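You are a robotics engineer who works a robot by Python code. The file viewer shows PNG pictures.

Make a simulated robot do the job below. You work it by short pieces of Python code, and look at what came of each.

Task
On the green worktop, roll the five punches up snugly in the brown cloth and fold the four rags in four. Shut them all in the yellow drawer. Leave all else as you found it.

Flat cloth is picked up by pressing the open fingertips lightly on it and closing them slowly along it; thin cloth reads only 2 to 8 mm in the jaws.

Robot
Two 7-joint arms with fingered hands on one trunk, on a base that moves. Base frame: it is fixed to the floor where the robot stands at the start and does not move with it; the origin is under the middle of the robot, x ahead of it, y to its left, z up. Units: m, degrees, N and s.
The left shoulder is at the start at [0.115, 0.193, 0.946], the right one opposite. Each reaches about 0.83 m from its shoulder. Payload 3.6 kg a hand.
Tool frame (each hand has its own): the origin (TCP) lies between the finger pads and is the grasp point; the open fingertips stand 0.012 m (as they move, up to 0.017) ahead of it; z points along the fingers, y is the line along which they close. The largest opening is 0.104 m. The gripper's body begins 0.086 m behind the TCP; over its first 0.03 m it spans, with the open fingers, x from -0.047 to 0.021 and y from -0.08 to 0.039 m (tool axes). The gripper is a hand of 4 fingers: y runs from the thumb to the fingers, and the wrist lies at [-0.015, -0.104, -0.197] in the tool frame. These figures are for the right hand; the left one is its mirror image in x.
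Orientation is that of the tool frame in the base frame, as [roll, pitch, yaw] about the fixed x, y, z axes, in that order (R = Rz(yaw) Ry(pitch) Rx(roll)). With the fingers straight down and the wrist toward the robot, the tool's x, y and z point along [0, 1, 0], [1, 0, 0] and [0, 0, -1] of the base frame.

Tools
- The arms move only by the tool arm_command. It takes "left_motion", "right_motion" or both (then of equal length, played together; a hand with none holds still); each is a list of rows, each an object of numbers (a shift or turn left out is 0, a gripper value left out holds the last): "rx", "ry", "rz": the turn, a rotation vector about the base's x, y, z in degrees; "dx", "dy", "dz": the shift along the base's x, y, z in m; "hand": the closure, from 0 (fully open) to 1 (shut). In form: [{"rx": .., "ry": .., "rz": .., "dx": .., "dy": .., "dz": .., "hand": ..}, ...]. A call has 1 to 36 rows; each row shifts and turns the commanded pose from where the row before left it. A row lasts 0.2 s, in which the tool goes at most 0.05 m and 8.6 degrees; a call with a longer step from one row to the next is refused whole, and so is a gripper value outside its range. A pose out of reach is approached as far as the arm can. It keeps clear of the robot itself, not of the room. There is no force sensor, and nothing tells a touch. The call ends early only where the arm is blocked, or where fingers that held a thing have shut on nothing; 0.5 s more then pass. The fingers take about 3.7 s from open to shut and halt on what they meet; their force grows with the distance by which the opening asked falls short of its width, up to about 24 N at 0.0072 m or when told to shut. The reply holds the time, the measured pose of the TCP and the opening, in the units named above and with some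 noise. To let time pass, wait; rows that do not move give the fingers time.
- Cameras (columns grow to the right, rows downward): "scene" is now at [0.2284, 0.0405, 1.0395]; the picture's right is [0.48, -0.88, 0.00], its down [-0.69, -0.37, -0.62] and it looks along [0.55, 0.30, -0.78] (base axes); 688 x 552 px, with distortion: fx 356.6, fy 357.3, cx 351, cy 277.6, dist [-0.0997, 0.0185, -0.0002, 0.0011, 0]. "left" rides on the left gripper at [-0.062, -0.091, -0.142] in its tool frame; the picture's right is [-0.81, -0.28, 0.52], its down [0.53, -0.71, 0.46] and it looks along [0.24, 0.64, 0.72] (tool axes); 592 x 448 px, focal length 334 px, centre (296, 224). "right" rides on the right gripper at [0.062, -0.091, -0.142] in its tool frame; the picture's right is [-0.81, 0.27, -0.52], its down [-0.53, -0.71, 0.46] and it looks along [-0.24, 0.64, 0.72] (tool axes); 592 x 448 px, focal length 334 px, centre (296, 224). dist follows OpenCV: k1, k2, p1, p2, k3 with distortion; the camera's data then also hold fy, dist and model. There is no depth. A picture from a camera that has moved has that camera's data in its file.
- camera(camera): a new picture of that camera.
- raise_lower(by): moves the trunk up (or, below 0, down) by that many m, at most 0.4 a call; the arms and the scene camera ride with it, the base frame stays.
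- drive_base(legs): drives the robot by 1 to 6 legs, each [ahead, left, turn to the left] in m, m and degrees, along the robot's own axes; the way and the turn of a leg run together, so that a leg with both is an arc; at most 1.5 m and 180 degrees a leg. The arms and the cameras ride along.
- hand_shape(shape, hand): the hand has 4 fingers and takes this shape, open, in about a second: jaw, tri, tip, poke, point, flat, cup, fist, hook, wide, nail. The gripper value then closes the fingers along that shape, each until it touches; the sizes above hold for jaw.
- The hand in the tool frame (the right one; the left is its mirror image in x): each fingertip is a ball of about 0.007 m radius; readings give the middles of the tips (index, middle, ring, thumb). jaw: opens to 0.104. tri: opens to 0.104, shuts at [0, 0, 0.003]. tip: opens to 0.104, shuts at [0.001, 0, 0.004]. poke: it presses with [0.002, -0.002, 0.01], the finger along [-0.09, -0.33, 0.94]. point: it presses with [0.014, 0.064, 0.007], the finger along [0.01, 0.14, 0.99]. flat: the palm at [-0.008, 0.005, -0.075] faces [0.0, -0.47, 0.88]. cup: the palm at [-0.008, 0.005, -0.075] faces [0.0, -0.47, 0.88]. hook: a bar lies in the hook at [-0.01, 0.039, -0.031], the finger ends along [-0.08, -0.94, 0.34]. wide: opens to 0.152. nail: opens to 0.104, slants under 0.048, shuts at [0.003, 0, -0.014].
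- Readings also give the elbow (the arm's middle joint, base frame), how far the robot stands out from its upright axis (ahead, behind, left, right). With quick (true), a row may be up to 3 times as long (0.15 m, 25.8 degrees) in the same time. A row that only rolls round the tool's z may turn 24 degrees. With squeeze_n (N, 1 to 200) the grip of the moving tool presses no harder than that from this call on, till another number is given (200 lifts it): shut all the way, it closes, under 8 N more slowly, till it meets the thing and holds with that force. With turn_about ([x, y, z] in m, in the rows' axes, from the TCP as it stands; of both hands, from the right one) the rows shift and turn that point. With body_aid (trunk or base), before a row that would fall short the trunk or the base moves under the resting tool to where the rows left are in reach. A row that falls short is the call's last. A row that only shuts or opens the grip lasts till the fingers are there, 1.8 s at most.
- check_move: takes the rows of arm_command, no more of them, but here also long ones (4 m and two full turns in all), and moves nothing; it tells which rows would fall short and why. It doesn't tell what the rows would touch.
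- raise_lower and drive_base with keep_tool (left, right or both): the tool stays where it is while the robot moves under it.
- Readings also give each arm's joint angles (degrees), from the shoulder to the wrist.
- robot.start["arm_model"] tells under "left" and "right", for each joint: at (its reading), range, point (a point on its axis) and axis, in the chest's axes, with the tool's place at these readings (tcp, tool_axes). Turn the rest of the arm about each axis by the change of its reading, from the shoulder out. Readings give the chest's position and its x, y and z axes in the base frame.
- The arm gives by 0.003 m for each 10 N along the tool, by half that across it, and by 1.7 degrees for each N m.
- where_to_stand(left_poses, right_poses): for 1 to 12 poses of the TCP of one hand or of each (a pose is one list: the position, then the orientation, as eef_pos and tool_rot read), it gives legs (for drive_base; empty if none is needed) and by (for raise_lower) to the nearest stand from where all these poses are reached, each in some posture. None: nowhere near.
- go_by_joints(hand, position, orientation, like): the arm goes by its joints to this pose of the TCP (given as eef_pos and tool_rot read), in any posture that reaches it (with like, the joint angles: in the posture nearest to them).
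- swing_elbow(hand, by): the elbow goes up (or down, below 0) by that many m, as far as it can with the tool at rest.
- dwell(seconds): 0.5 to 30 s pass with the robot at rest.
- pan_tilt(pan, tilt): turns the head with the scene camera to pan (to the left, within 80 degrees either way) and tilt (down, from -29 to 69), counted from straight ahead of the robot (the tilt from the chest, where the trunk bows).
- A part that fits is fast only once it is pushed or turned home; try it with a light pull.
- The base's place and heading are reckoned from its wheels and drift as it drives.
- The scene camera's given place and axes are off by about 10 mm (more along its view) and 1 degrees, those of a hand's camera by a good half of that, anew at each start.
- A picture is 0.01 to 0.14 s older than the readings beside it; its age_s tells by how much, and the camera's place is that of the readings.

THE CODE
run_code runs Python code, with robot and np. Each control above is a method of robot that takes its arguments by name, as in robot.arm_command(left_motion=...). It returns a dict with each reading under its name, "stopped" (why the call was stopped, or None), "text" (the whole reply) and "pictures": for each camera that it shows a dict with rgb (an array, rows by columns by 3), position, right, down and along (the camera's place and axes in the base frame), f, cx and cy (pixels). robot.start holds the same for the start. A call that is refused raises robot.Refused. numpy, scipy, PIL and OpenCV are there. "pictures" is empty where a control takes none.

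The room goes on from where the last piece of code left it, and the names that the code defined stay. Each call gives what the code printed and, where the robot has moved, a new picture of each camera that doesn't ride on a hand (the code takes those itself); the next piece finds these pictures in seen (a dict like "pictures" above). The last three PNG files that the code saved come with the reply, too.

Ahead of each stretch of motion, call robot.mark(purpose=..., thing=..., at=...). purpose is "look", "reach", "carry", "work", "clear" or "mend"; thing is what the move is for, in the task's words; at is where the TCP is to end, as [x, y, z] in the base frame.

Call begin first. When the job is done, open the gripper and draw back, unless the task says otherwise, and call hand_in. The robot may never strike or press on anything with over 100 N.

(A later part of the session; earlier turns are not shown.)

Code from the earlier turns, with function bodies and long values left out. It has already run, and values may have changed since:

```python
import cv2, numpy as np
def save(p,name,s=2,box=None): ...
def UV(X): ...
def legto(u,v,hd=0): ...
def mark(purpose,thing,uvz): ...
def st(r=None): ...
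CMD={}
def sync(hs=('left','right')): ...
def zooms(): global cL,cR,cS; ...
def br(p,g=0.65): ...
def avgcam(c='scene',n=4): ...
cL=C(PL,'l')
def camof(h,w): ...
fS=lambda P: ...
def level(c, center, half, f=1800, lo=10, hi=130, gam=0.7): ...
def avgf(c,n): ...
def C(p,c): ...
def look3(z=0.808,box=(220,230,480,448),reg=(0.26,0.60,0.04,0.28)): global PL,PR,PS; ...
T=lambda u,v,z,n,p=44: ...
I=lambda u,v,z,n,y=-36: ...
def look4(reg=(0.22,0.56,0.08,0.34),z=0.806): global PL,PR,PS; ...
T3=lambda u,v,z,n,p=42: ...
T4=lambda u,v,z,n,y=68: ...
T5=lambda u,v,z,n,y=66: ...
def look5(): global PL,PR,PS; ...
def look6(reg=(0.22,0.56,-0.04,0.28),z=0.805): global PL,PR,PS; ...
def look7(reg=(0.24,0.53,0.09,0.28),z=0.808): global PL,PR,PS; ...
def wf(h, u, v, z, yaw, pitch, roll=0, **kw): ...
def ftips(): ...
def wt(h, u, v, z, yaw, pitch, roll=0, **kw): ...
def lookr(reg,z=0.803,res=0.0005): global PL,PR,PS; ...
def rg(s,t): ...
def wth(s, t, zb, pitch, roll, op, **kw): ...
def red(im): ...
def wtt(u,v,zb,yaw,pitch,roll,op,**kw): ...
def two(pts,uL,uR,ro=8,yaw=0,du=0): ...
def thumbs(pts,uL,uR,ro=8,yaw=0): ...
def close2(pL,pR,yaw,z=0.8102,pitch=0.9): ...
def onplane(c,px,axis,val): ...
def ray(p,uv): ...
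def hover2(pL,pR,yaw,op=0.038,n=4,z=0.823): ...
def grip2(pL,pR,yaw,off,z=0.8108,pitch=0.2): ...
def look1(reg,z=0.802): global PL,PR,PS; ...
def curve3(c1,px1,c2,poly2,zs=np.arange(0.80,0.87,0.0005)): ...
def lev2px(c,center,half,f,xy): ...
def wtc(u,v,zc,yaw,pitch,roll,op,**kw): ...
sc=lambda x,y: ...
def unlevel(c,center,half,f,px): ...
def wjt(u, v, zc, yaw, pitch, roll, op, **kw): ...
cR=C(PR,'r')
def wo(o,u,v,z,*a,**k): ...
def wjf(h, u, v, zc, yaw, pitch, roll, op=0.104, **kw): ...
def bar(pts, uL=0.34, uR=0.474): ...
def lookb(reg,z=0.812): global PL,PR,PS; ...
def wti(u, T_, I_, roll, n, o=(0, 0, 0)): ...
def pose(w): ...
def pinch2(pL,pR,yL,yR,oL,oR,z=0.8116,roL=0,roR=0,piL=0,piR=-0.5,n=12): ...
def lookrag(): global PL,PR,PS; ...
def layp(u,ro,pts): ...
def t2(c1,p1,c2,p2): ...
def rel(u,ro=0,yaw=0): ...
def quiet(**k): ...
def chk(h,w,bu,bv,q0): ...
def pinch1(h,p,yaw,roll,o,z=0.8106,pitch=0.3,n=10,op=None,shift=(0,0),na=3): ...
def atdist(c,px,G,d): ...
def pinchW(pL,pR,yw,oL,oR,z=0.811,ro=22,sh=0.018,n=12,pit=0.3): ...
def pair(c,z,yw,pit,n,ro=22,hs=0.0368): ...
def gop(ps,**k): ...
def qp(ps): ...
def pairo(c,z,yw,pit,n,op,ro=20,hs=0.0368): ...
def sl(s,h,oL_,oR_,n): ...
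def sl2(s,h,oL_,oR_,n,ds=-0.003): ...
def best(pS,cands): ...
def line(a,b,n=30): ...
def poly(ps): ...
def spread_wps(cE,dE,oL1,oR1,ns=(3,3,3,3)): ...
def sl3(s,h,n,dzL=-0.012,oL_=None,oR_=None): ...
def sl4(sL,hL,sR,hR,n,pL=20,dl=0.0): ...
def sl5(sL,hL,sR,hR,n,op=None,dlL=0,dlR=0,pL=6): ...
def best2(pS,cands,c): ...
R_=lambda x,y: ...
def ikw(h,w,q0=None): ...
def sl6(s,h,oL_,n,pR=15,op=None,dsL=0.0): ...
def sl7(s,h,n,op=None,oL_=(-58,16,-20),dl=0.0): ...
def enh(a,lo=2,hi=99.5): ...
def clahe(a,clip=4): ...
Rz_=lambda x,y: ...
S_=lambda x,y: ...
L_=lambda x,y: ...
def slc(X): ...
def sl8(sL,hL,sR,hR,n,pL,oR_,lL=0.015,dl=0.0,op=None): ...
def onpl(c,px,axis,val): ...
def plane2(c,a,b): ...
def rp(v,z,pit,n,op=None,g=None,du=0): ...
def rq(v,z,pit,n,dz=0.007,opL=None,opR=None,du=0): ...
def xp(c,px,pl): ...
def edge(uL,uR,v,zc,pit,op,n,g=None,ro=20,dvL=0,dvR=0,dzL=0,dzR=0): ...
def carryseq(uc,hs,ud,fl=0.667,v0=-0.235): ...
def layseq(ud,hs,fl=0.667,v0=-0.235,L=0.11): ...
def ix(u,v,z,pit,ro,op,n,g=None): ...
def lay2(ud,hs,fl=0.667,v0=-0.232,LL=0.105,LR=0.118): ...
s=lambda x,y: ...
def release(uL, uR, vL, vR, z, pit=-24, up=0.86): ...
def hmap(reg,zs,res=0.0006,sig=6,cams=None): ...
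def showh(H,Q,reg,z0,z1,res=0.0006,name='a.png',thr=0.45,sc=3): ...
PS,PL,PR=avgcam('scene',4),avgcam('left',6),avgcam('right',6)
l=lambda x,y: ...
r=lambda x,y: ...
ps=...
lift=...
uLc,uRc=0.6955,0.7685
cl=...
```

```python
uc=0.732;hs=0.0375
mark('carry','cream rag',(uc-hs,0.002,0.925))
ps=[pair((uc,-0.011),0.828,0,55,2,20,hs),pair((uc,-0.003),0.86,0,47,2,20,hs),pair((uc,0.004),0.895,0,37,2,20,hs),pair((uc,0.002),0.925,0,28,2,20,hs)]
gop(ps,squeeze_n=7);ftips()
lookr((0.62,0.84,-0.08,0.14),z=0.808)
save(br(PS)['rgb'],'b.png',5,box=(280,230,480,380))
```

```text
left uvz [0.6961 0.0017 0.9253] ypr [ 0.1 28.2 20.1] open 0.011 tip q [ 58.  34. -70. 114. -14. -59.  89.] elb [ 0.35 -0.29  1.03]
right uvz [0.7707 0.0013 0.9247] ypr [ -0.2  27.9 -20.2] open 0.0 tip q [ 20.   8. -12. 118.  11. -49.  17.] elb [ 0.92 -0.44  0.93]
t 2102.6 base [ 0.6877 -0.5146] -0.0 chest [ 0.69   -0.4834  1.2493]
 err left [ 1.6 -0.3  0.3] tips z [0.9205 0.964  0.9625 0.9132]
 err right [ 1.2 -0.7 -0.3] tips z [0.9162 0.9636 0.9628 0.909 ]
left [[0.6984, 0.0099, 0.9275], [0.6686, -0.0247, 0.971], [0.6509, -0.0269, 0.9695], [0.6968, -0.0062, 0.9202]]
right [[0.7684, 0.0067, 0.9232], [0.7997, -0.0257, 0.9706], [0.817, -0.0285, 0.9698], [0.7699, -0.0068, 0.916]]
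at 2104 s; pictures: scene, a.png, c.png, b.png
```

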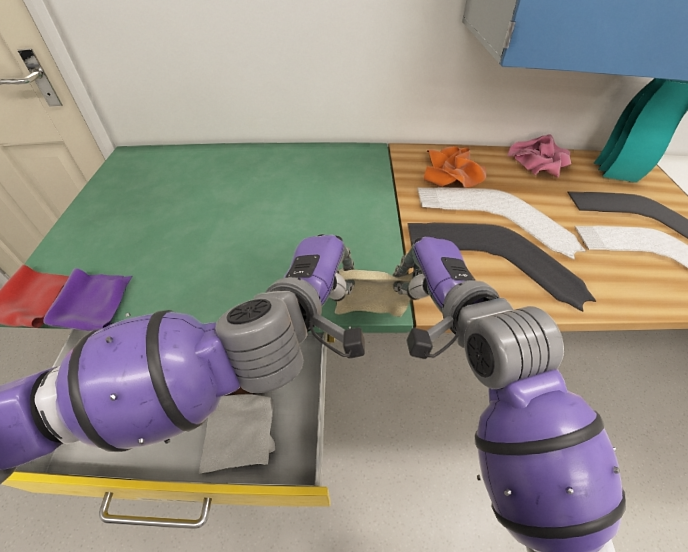

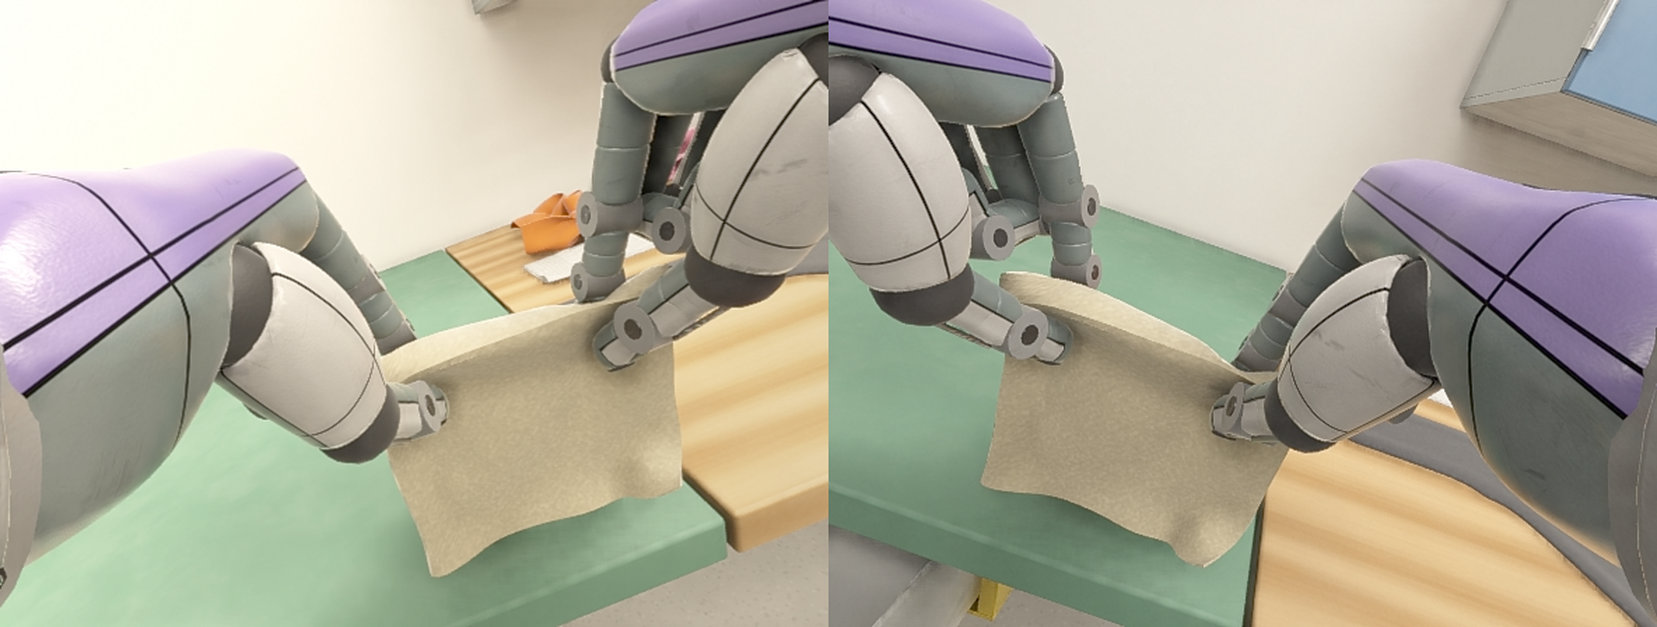

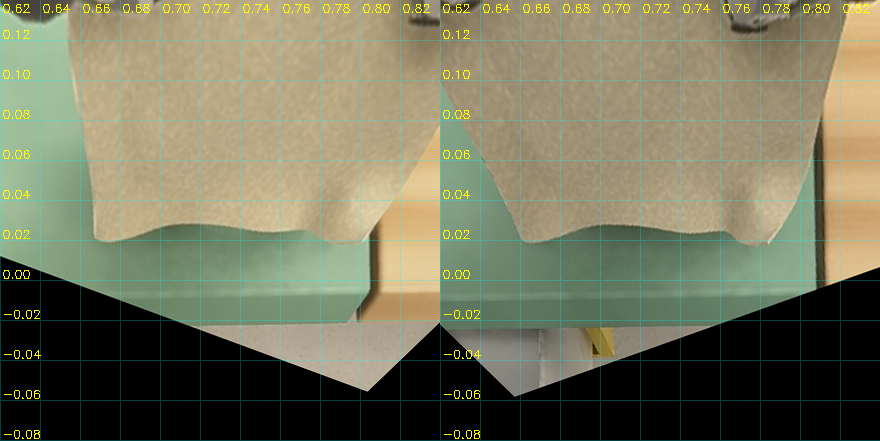

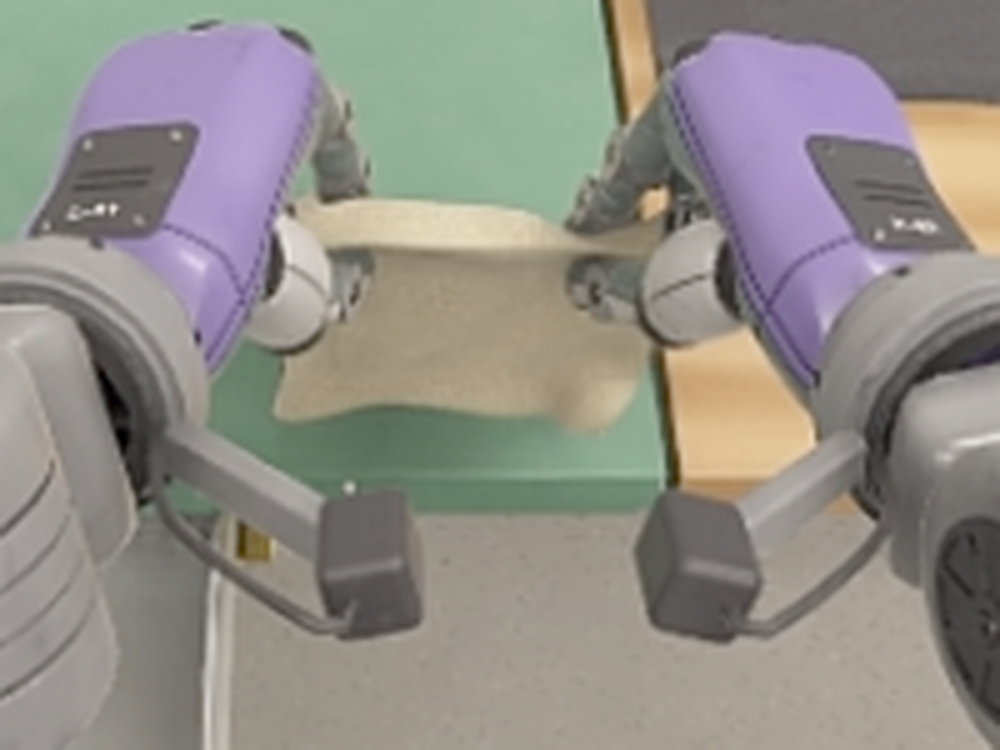

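```python
mark('carry','cream rag',(0.462,-0.232,0.785))
R=robot.drive_base(legs=[legto(0.55,-0.512)]);sync();st()
uc=(UV(CMD['left'][0])[0]+UV(CMD['right'][0])[0])/2;ud=0.50
def lay3(ud,hs,fl,v0,L=0.103,hend=0.033):
    k=L/0.103
    return [pair((ud,v0+dv*k),fl+(h*k if i<3 else h*k+(hend-0.031*k)*(i-2)/3),0,p,n,20,hs) for i,(dv,h,p,n) in enumerate([(0.002,0.107,-9,1),(0.019,0.094,-12,2),(0.042,0.075,-16,2),(0.064,0.055,-20,2),(0.080,0.040,-24,2),(0.089,0.031,-27,2)])]
ps=[pair((uc-0.018,-0.06),0.922,0,19,2,20,hs),pair((0.535,-0.15),0.885,0,5,3,20,hs),pair((ud+0.003,-0.218),0.825,0,-4,3,20,hs),pair((ud,-0.233),0.786,0,-7,2,20,hs)]
print(qp(ps+lay3(ud,hs,0.666,-0.233)))
gop(ps,squeeze_n=7)
lookr((0.34,0.70,-0.30,-0.02),z=0.667)
save(br(PS)['rgb'],'b.png',3,box=(100,330,480,552))
```

```text
left uvz [0.5605 0.0047 0.9251] ypr [ 0.2 28.3 20. ] open 0.011 tip q [ 58.  34. -70. 114. -14. -59.  89.] elb [ 0.21 -0.29  1.03]
right uvz [0.635  0.0044 0.9248] ypr [ -0.1  28.1 -20.3] open 0.0 tip q [ 20.   8. -12. 118.  11. -49.  17.] elb [ 0.78 -0.43  0.93]
t 2105.9 base [ 0.5542 -0.5102] 0.3 chest [ 0.5552 -0.4805  1.2493]
(True, 'rows 21 in reach\n')
left uvz [ 0.4616 -0.2328  0.786 ] ypr [ 0.1 -7.  20.2] open 0.011 tip q [ 38.  57. -76. 131.  -1. -57.  95.] elb [ 0.11 -0.4   1.06]
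right uvz [ 0.5366 -0.2333  0.7856] ypr [ -0.2  -7.1 -19.9] open 0.0 tip q [  2.  13. -38. 125.  -8. -68.  48.] elb [ 0.8  -0.54  0.94]
t 2109.8 base [ 0.5537 -0.5103] 0.3 chest [ 0.554  -0.4804  1.2493]
 err left [-0.9  0.2  0. ] tips z [0.7772 0.8315 0.8315 0.7792]
 err right [-0.9 -0.3 -0.4] tips z [0.7747 0.8318 0.8328 0.7761]
at 2111 s; pictures: scene, a.png, c.png, b.png
```

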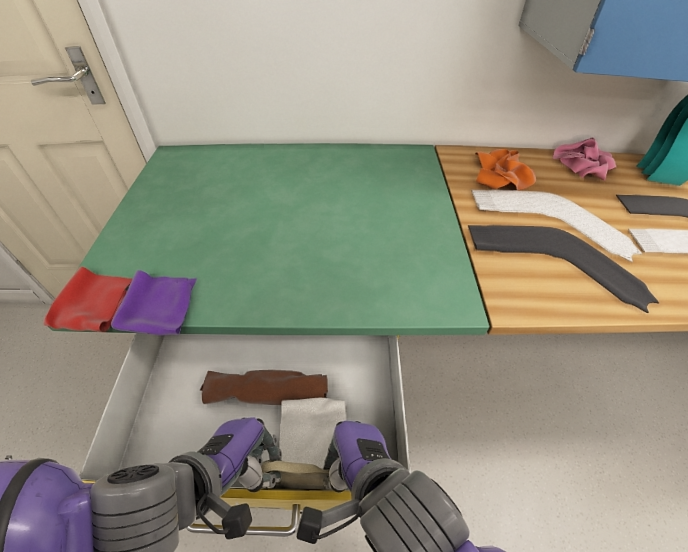

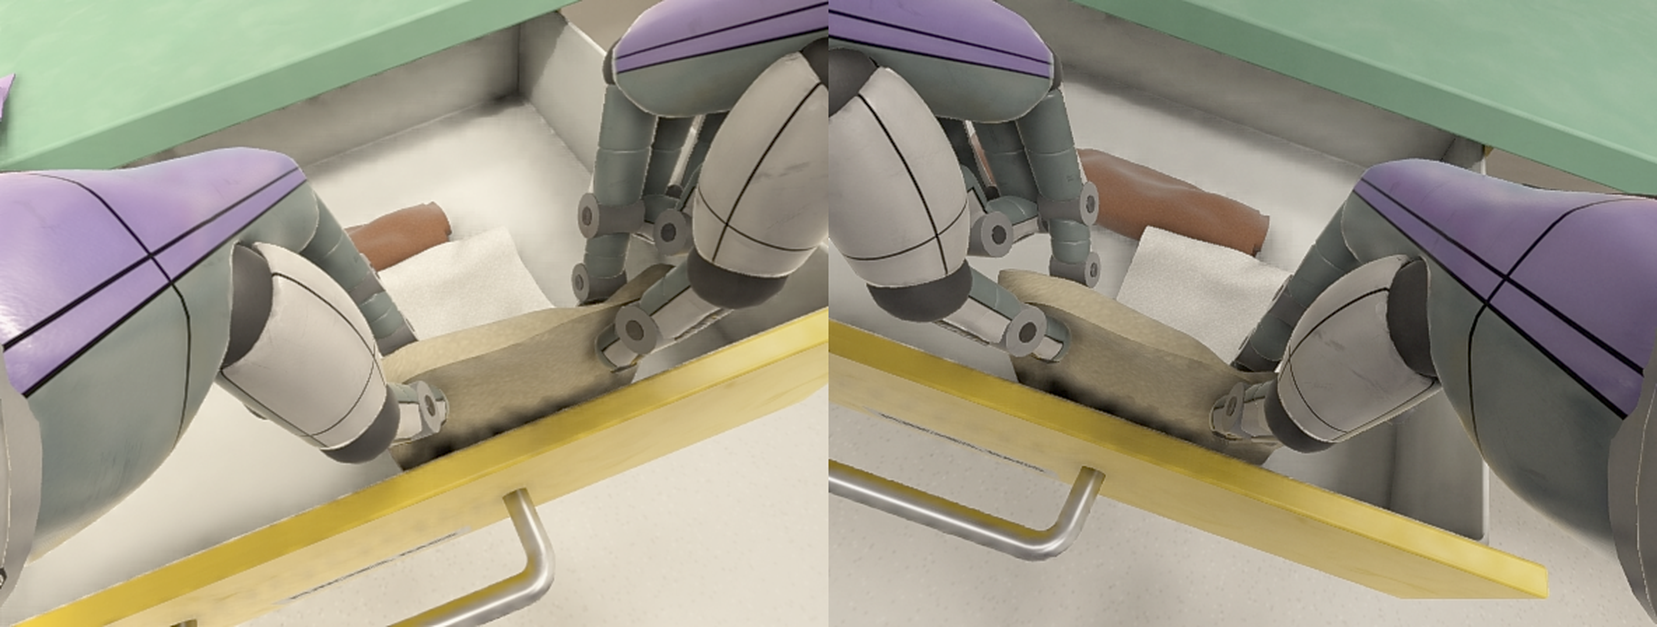

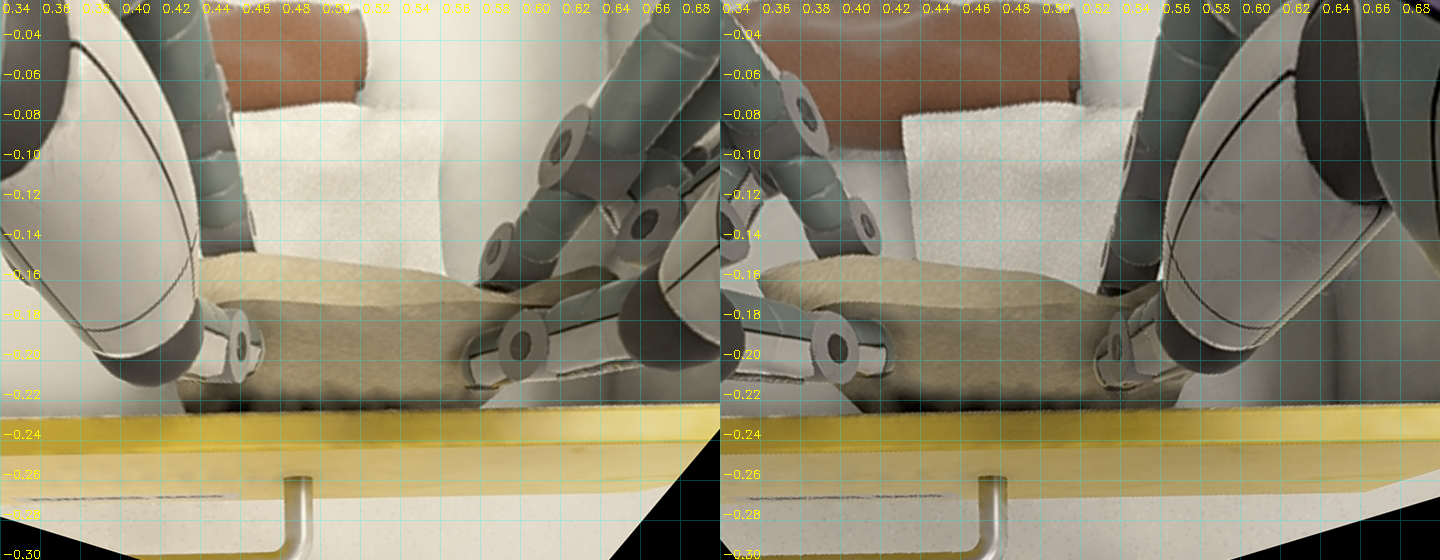

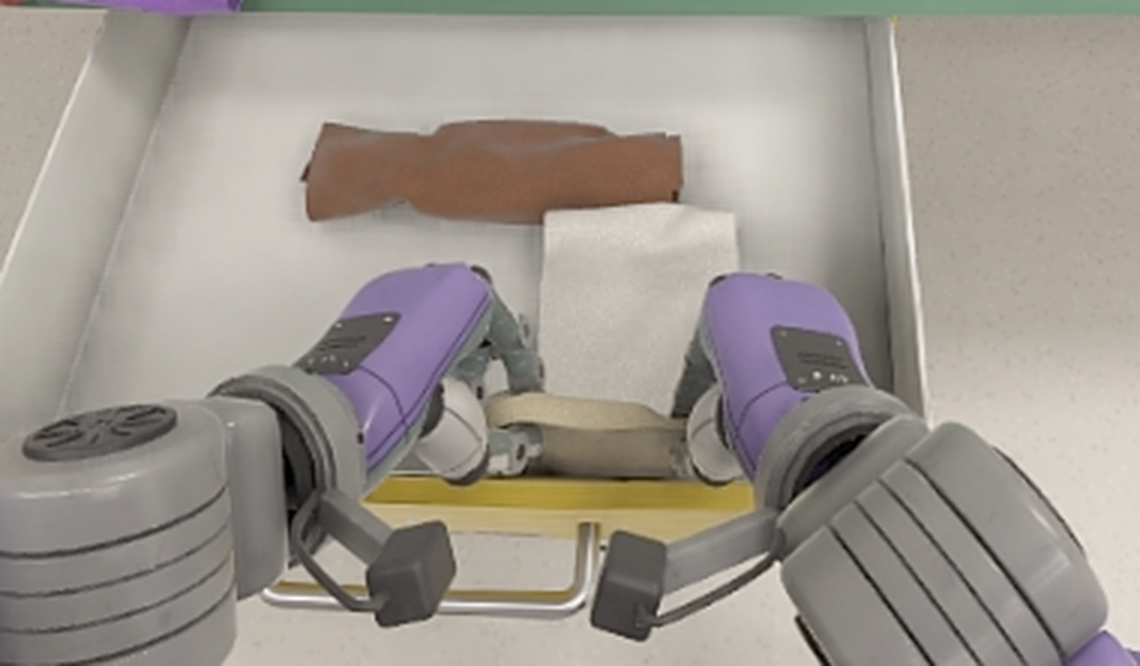

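```python
ud=0.503
mark('carry','cream rag',(ud-hs,-0.144,0.70))
gop(lay3(ud,hs,0.666,-0.233,hend=0.035),squeeze_n=7);ftips()
lookr((0.34,0.70,-0.30,-0.02),z=0.678)
save(br(PS)['rgb'],'b.png',6,box=(230,350,420,500))
```

```text
left uvz [ 0.4648 -0.1442  0.7015] ypr [  0.1 -26.9  20.1] open 0.011 tip q [ 58.  42. -82.  94.  45. -47.  71.] elb [ 0.18 -0.31  1.04]
right uvz [ 0.5395 -0.144   0.7011] ypr [ -0.  -27.1 -19.7] open 0.0 tip q [ 31.  13. -41.  89.  22. -70.  49.] elb [ 0.8  -0.38  0.94]
t 2113.5 base [ 0.5537 -0.5103] 0.3 chest [ 0.554  -0.4806  1.2493]
 err left [-0.7 -0.2  0.5] tips z [0.6905 0.7423 0.7432 0.6976]
 err right [-1.  -0.   0.1] tips z [0.6891 0.7427 0.7446 0.6957]
left [[0.4679, -0.1385, 0.6975], [0.4372, -0.1219, 0.7493], [0.4195, -0.1244, 0.7502], [0.4652, -0.1523, 0.7046]]
right [[0.5361, -0.1418, 0.6961], [0.5681, -0.1218, 0.7497], [0.5854, -0.124, 0.7516], [0.5387, -0.1557, 0.7027]]
at 2114 s; pictures: scene, a.png, c.png, b.png
```

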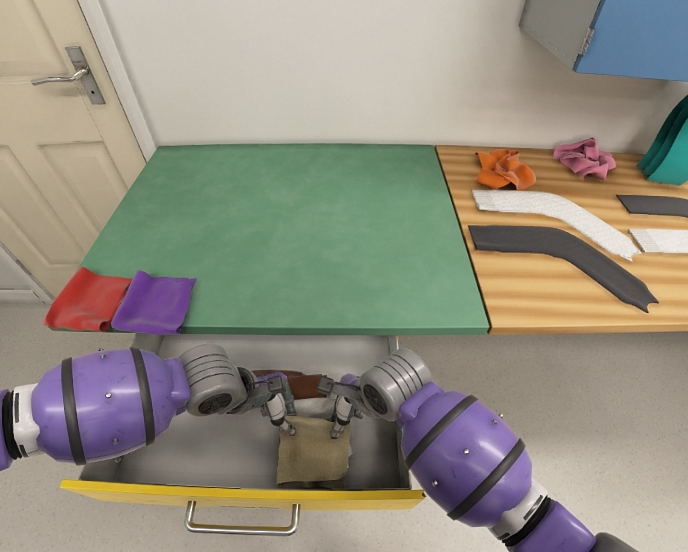

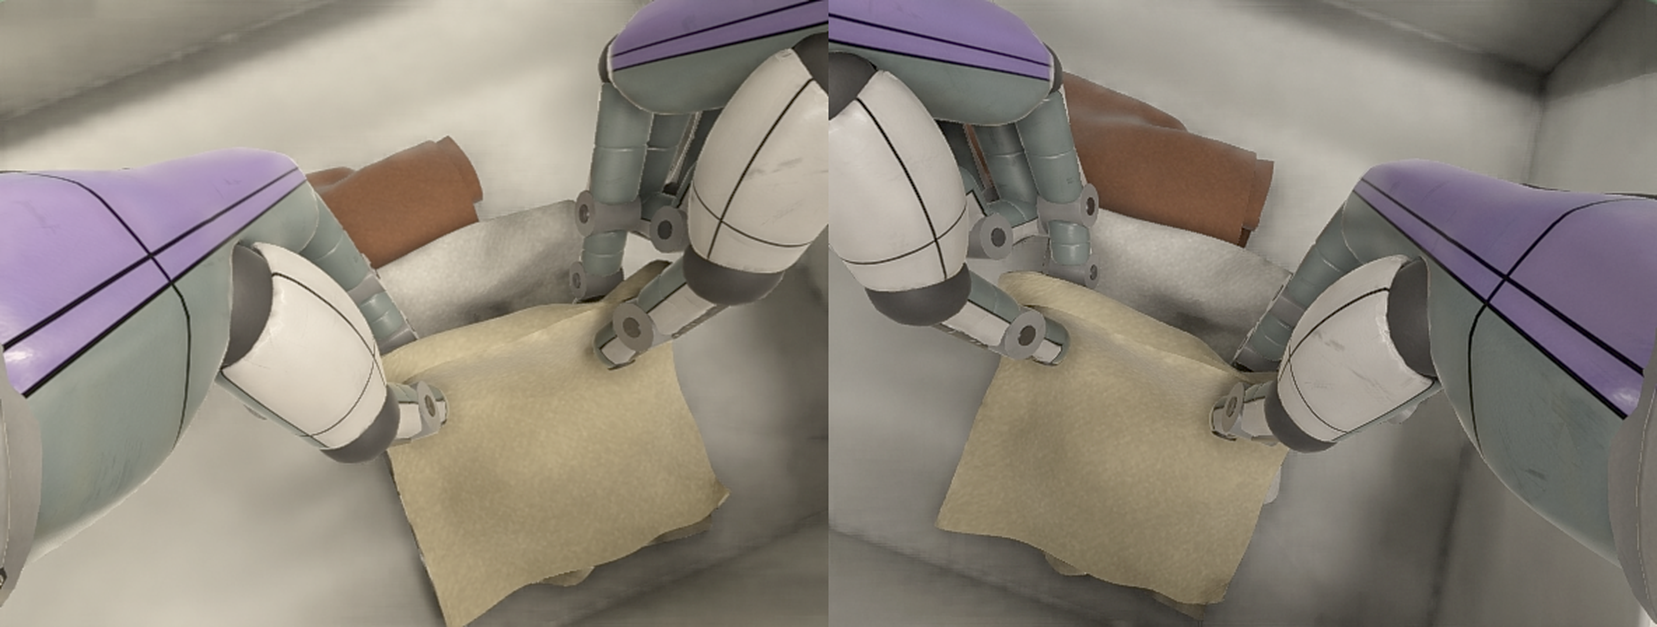

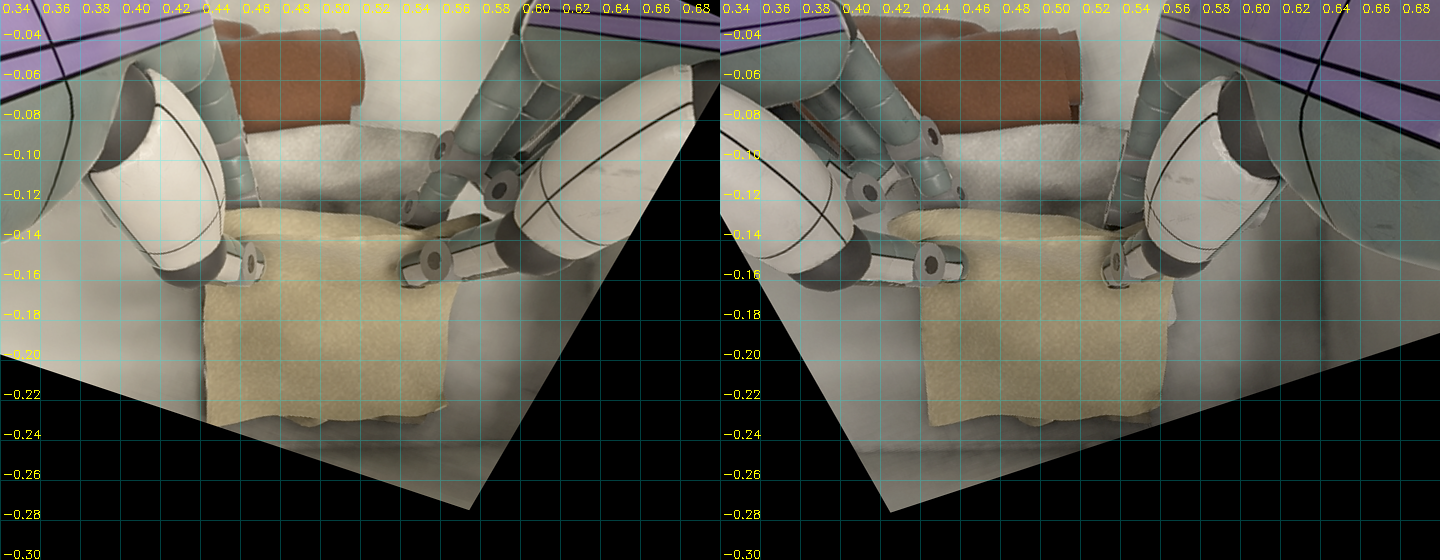

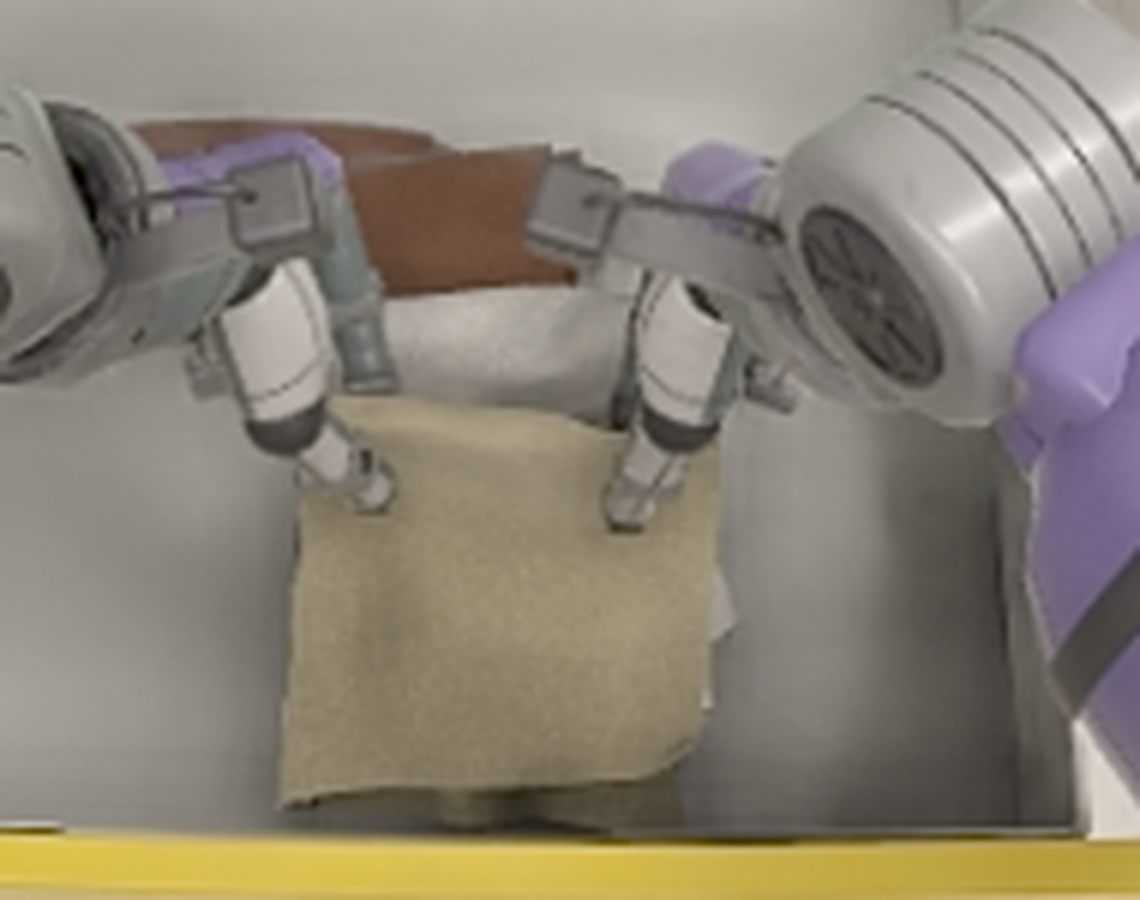

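```python
PS,PL,PR=avgcam('scene',6),avgcam('left',8),avgcam('right',8);zooms()
save(clahe(PR['rgb'],4),'a.png',5,box=(60,250,360,448))
save(clahe(PL['rgb'],4),'b.png',5,box=(270,250,560,448))
reg=(0.41,0.61,-0.26,-0.10)
H,Q=hmap(reg,np.arange(0.652,0.72,0.001),sig=5)
showh(H,Q,reg,0.655,0.71,name='c.png')
```

```text
at 2114 s; pictures: a.png, b.png, c.png
```

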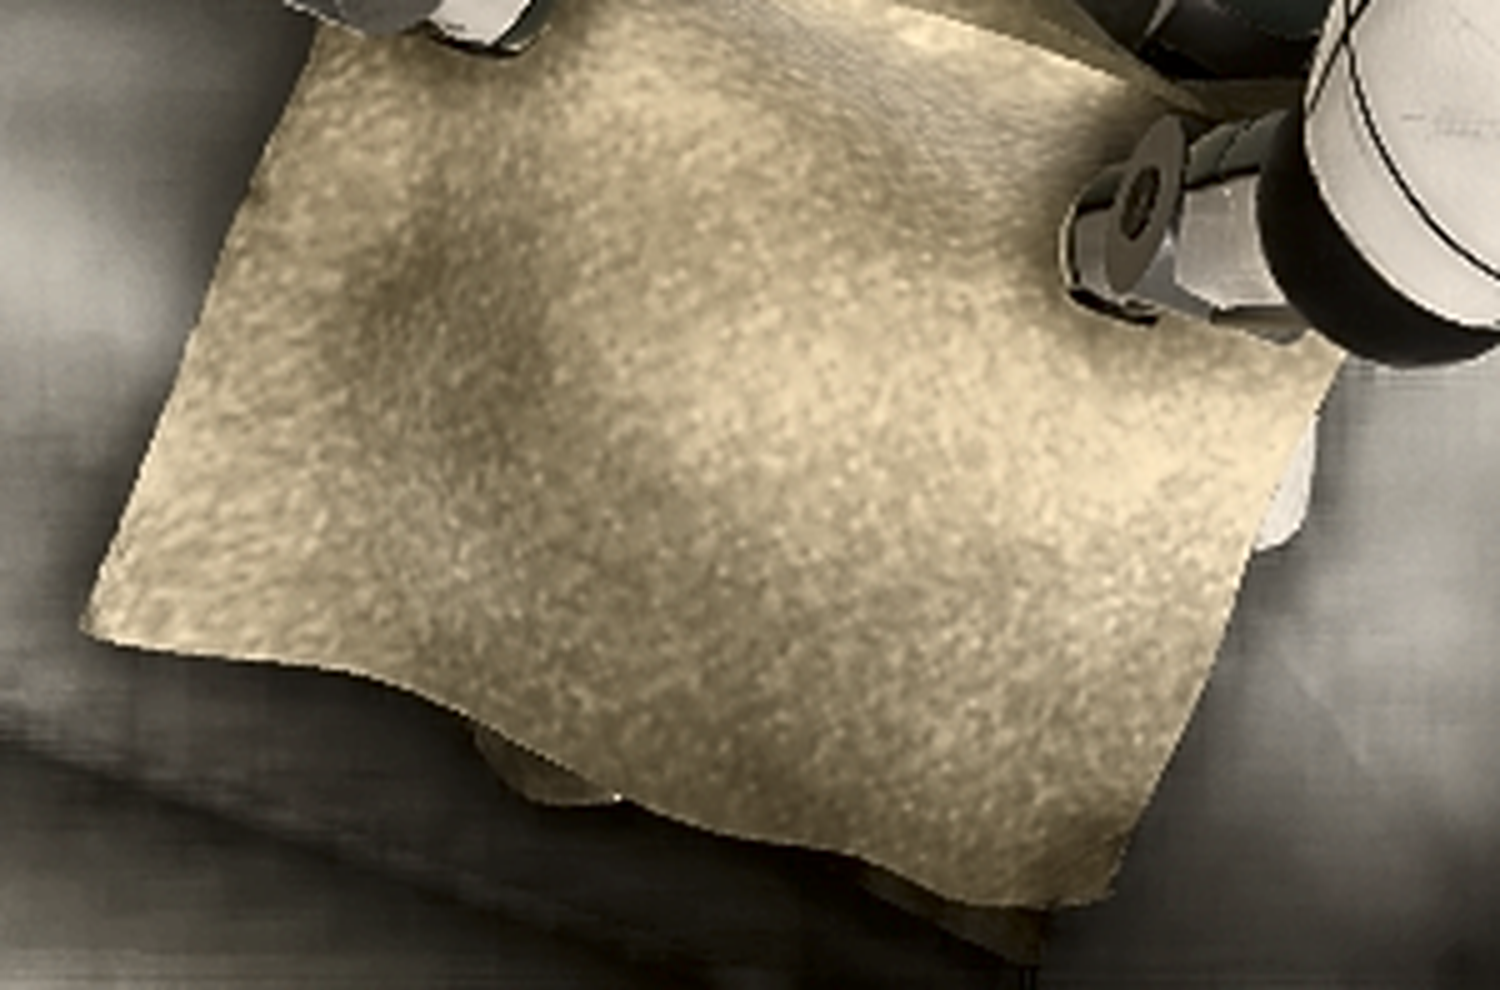

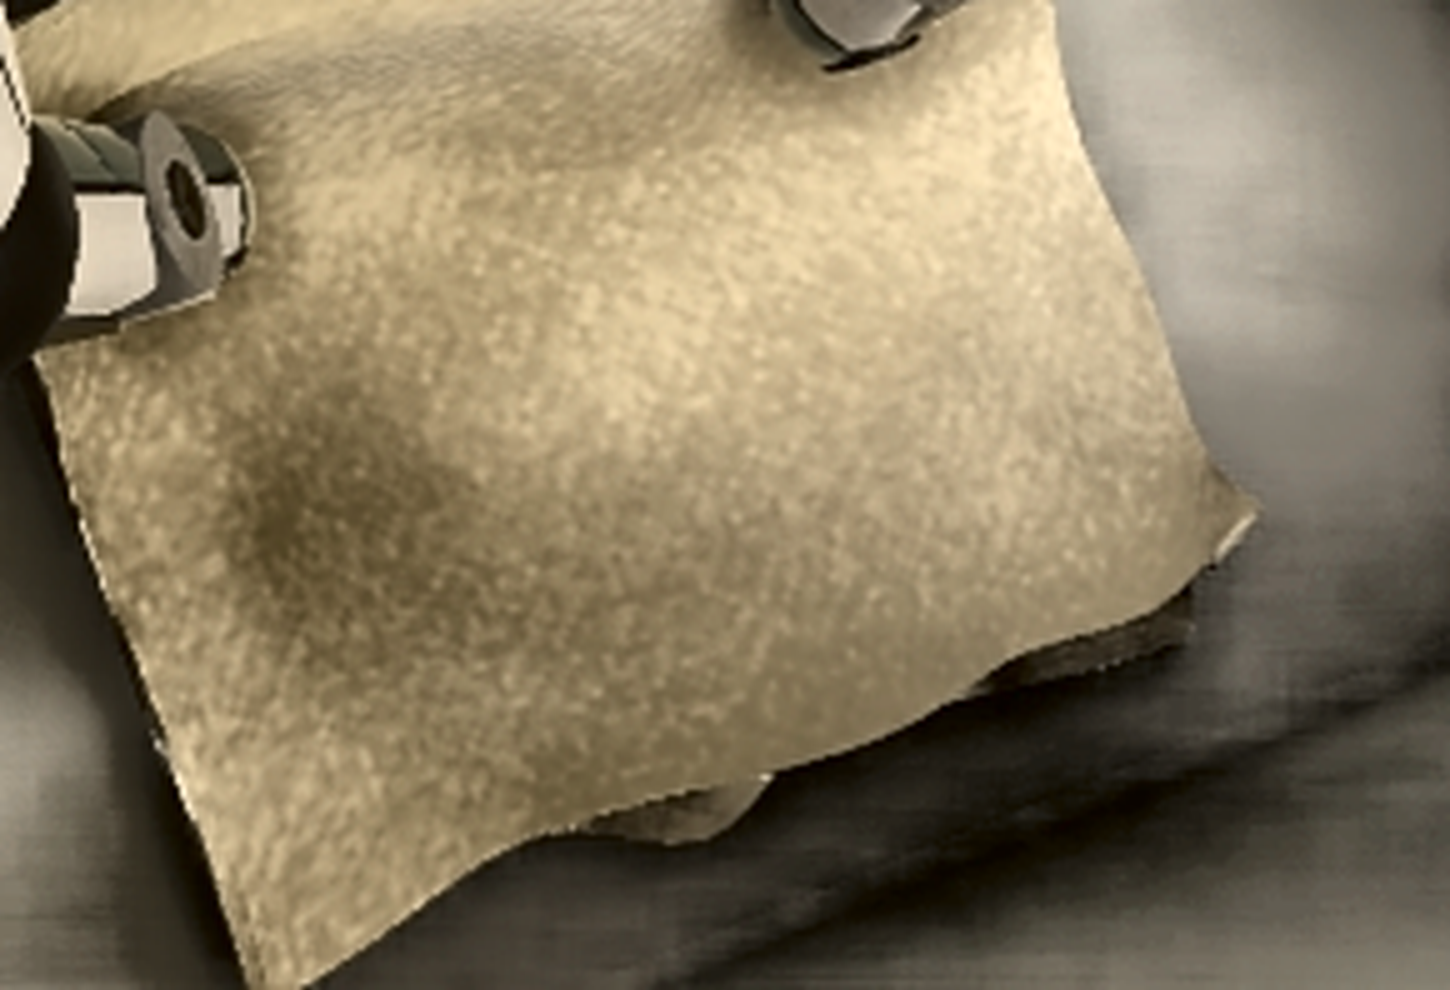

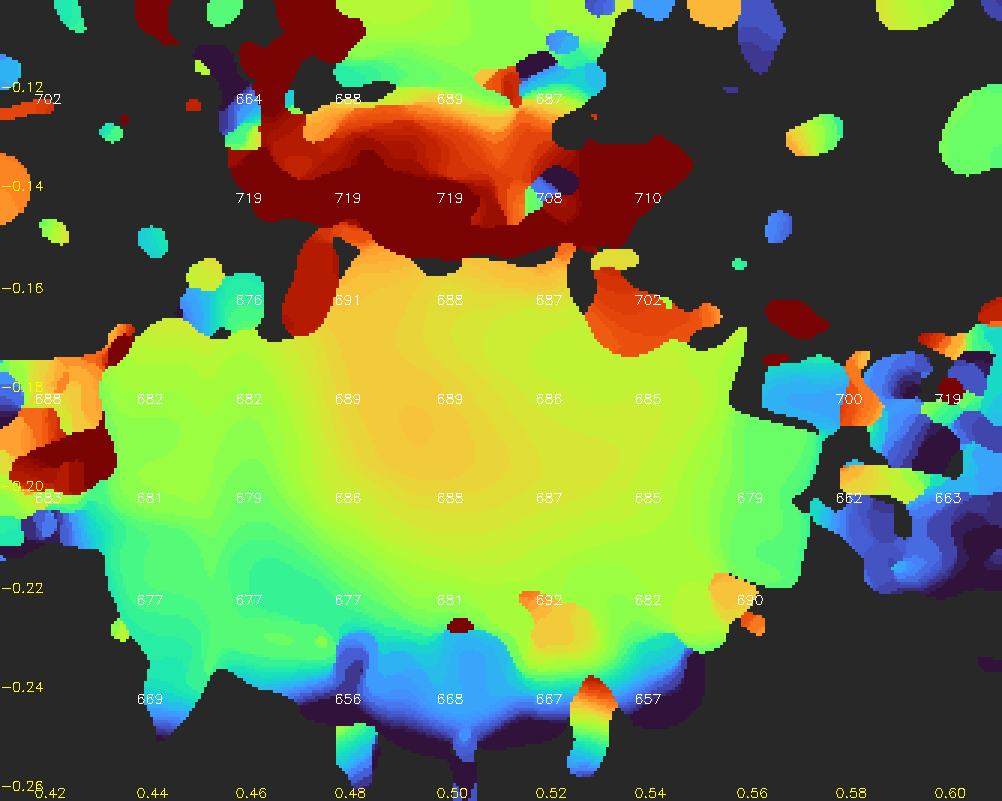

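```python
mark('clear','cream rag',(0.464,-0.14,0.775))
ps=release(0.4665,0.5395,-0.1385,-0.140,0.697,pit=-27)
gop(ps,smooth=0,squeeze_n=7);ftips()
lookr((0.34,0.70,-0.30,-0.02),z=0.678)
PL,PR=avgcam('left',8),avgcam('right',8);zooms()
save(br(PS)['rgb'],'b.png',6,box=(230,350,420,500))
reg=(0.41,0.61,-0.26,-0.07)
H,Q=hmap(reg,np.arange(0.652,0.72,0.001),sig=5)
showh(H,Q,reg,0.655,0.71,name='c.png')
```

```text
left uvz [ 0.465  -0.1421  0.7763] ypr [  0.1 -12.9  20. ] open 0.0331 tip q [ 54.  50. -76. 115.  24. -53.  84.] elb [ 0.14 -0.34  1.06]
right uvz [ 0.5397 -0.1439  0.7757] ypr [ -0.1 -13.1 -20. ] open 0.0365 tip q [ 26.  17. -41. 110.  10. -73.  54.] elb [ 0.82 -0.41  0.94]
t 2117.3 base [ 0.5537 -0.5103] 0.3 chest [ 0.554  -0.4804  1.2493]
 err left [-0.3 -0.   0.5] tips z [0.76   0.8104 0.8143 0.7718]
 err right [-1.  -0.3 -0.1] tips z [0.7595 0.8091 0.8119 0.7712]
left [[0.4659, -0.1193, 0.767], [0.4402, -0.1375, 0.8174], [0.4221, -0.1393, 0.8213], [0.4664, -0.1681, 0.7788]]
right [[0.5384, -0.1213, 0.7665], [0.5637, -0.1375, 0.8161], [0.5831, -0.1412, 0.8189], [0.5388, -0.1697, 0.7782]]
at 2117 s; pictures: scene, a.png, b.png, c.png
```

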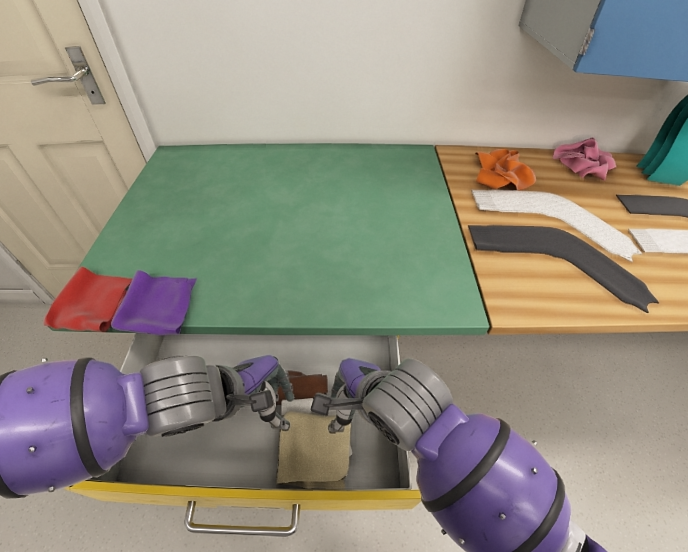

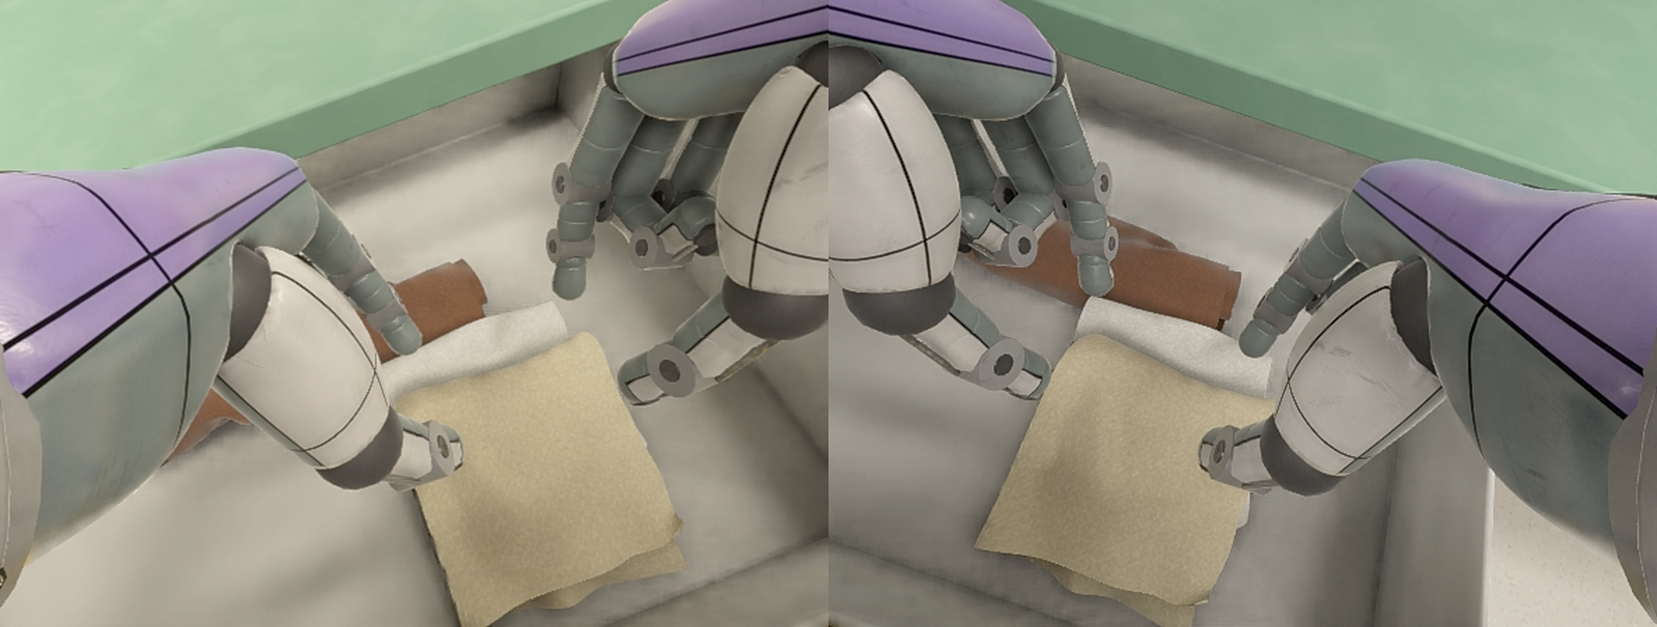

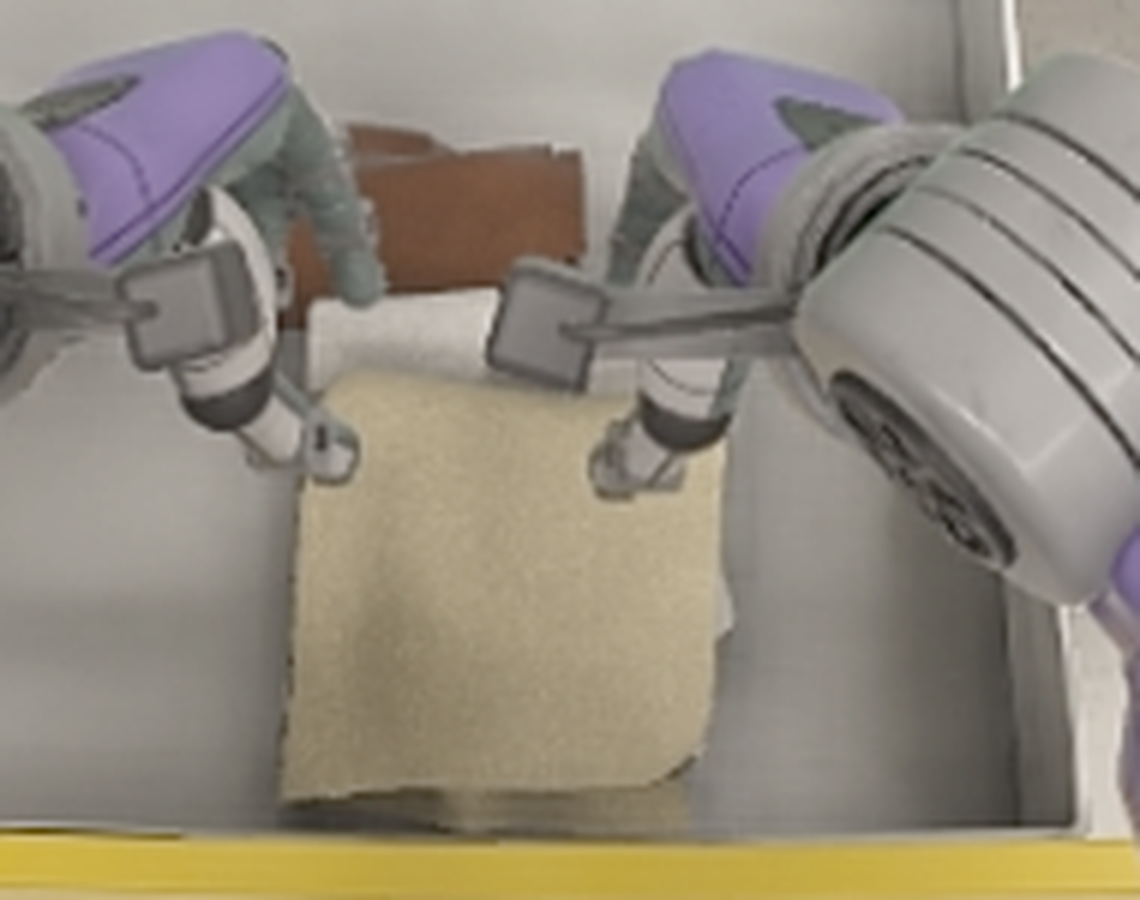

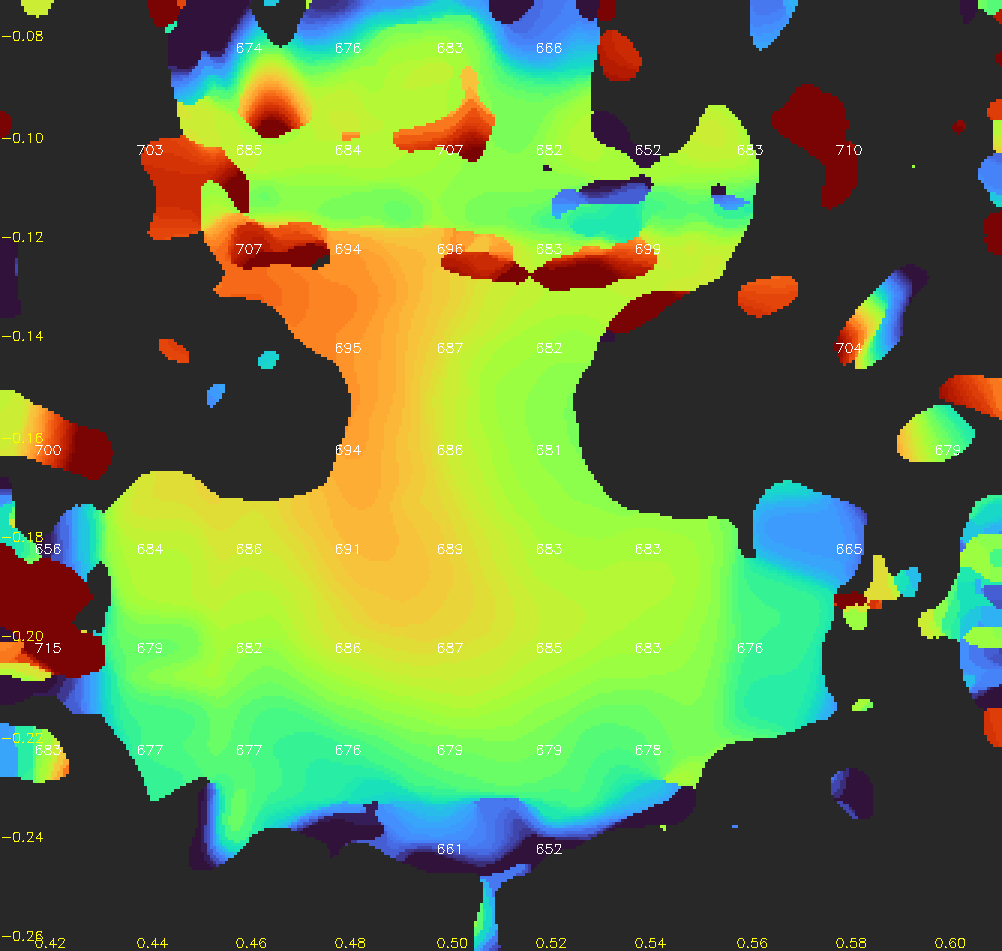

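```python
mark('reach','purple rag',(0.167,-0.04,0.81))
ps=[pairo((0.503,-0.14),0.815,0,8,3,0.044,20,0.039),pairo((0.503,-0.125),0.825,0,34,4,0.052,20,0.04)]
gop(ps,squeeze_n=7,show=False)
R=robot.drive_base(legs=[legto(0.254,-0.514)]);sync();st()
lookr((-0.04,0.32,-0.10,0.16),z=0.808)
save(br(PS)['rgb'],'c.png',3,box=(200,250,640,520))
```

```text
left uvz [ 0.1596 -0.1308  0.8251] ypr [ 0.4 33.9 20. ] open 0.0505 tip q [ 28.  51. -69. 118. -58. -49. 116.] elb [-0.16 -0.43  1.03]
right uvz [ 0.2392 -0.13    0.8247] ypr [  0.2  34.  -20.2] open 0.0505 tip q [  3.  15. -38. 113. -53. -29.  75.] elb [ 0.51 -0.53  0.94]
t 2122.5 base [ 0.2534 -0.5146] 0.5 chest [ 0.2539 -0.4848  1.2488]
at 2122 s; pictures: scene, a.png, b.png, c.png
```

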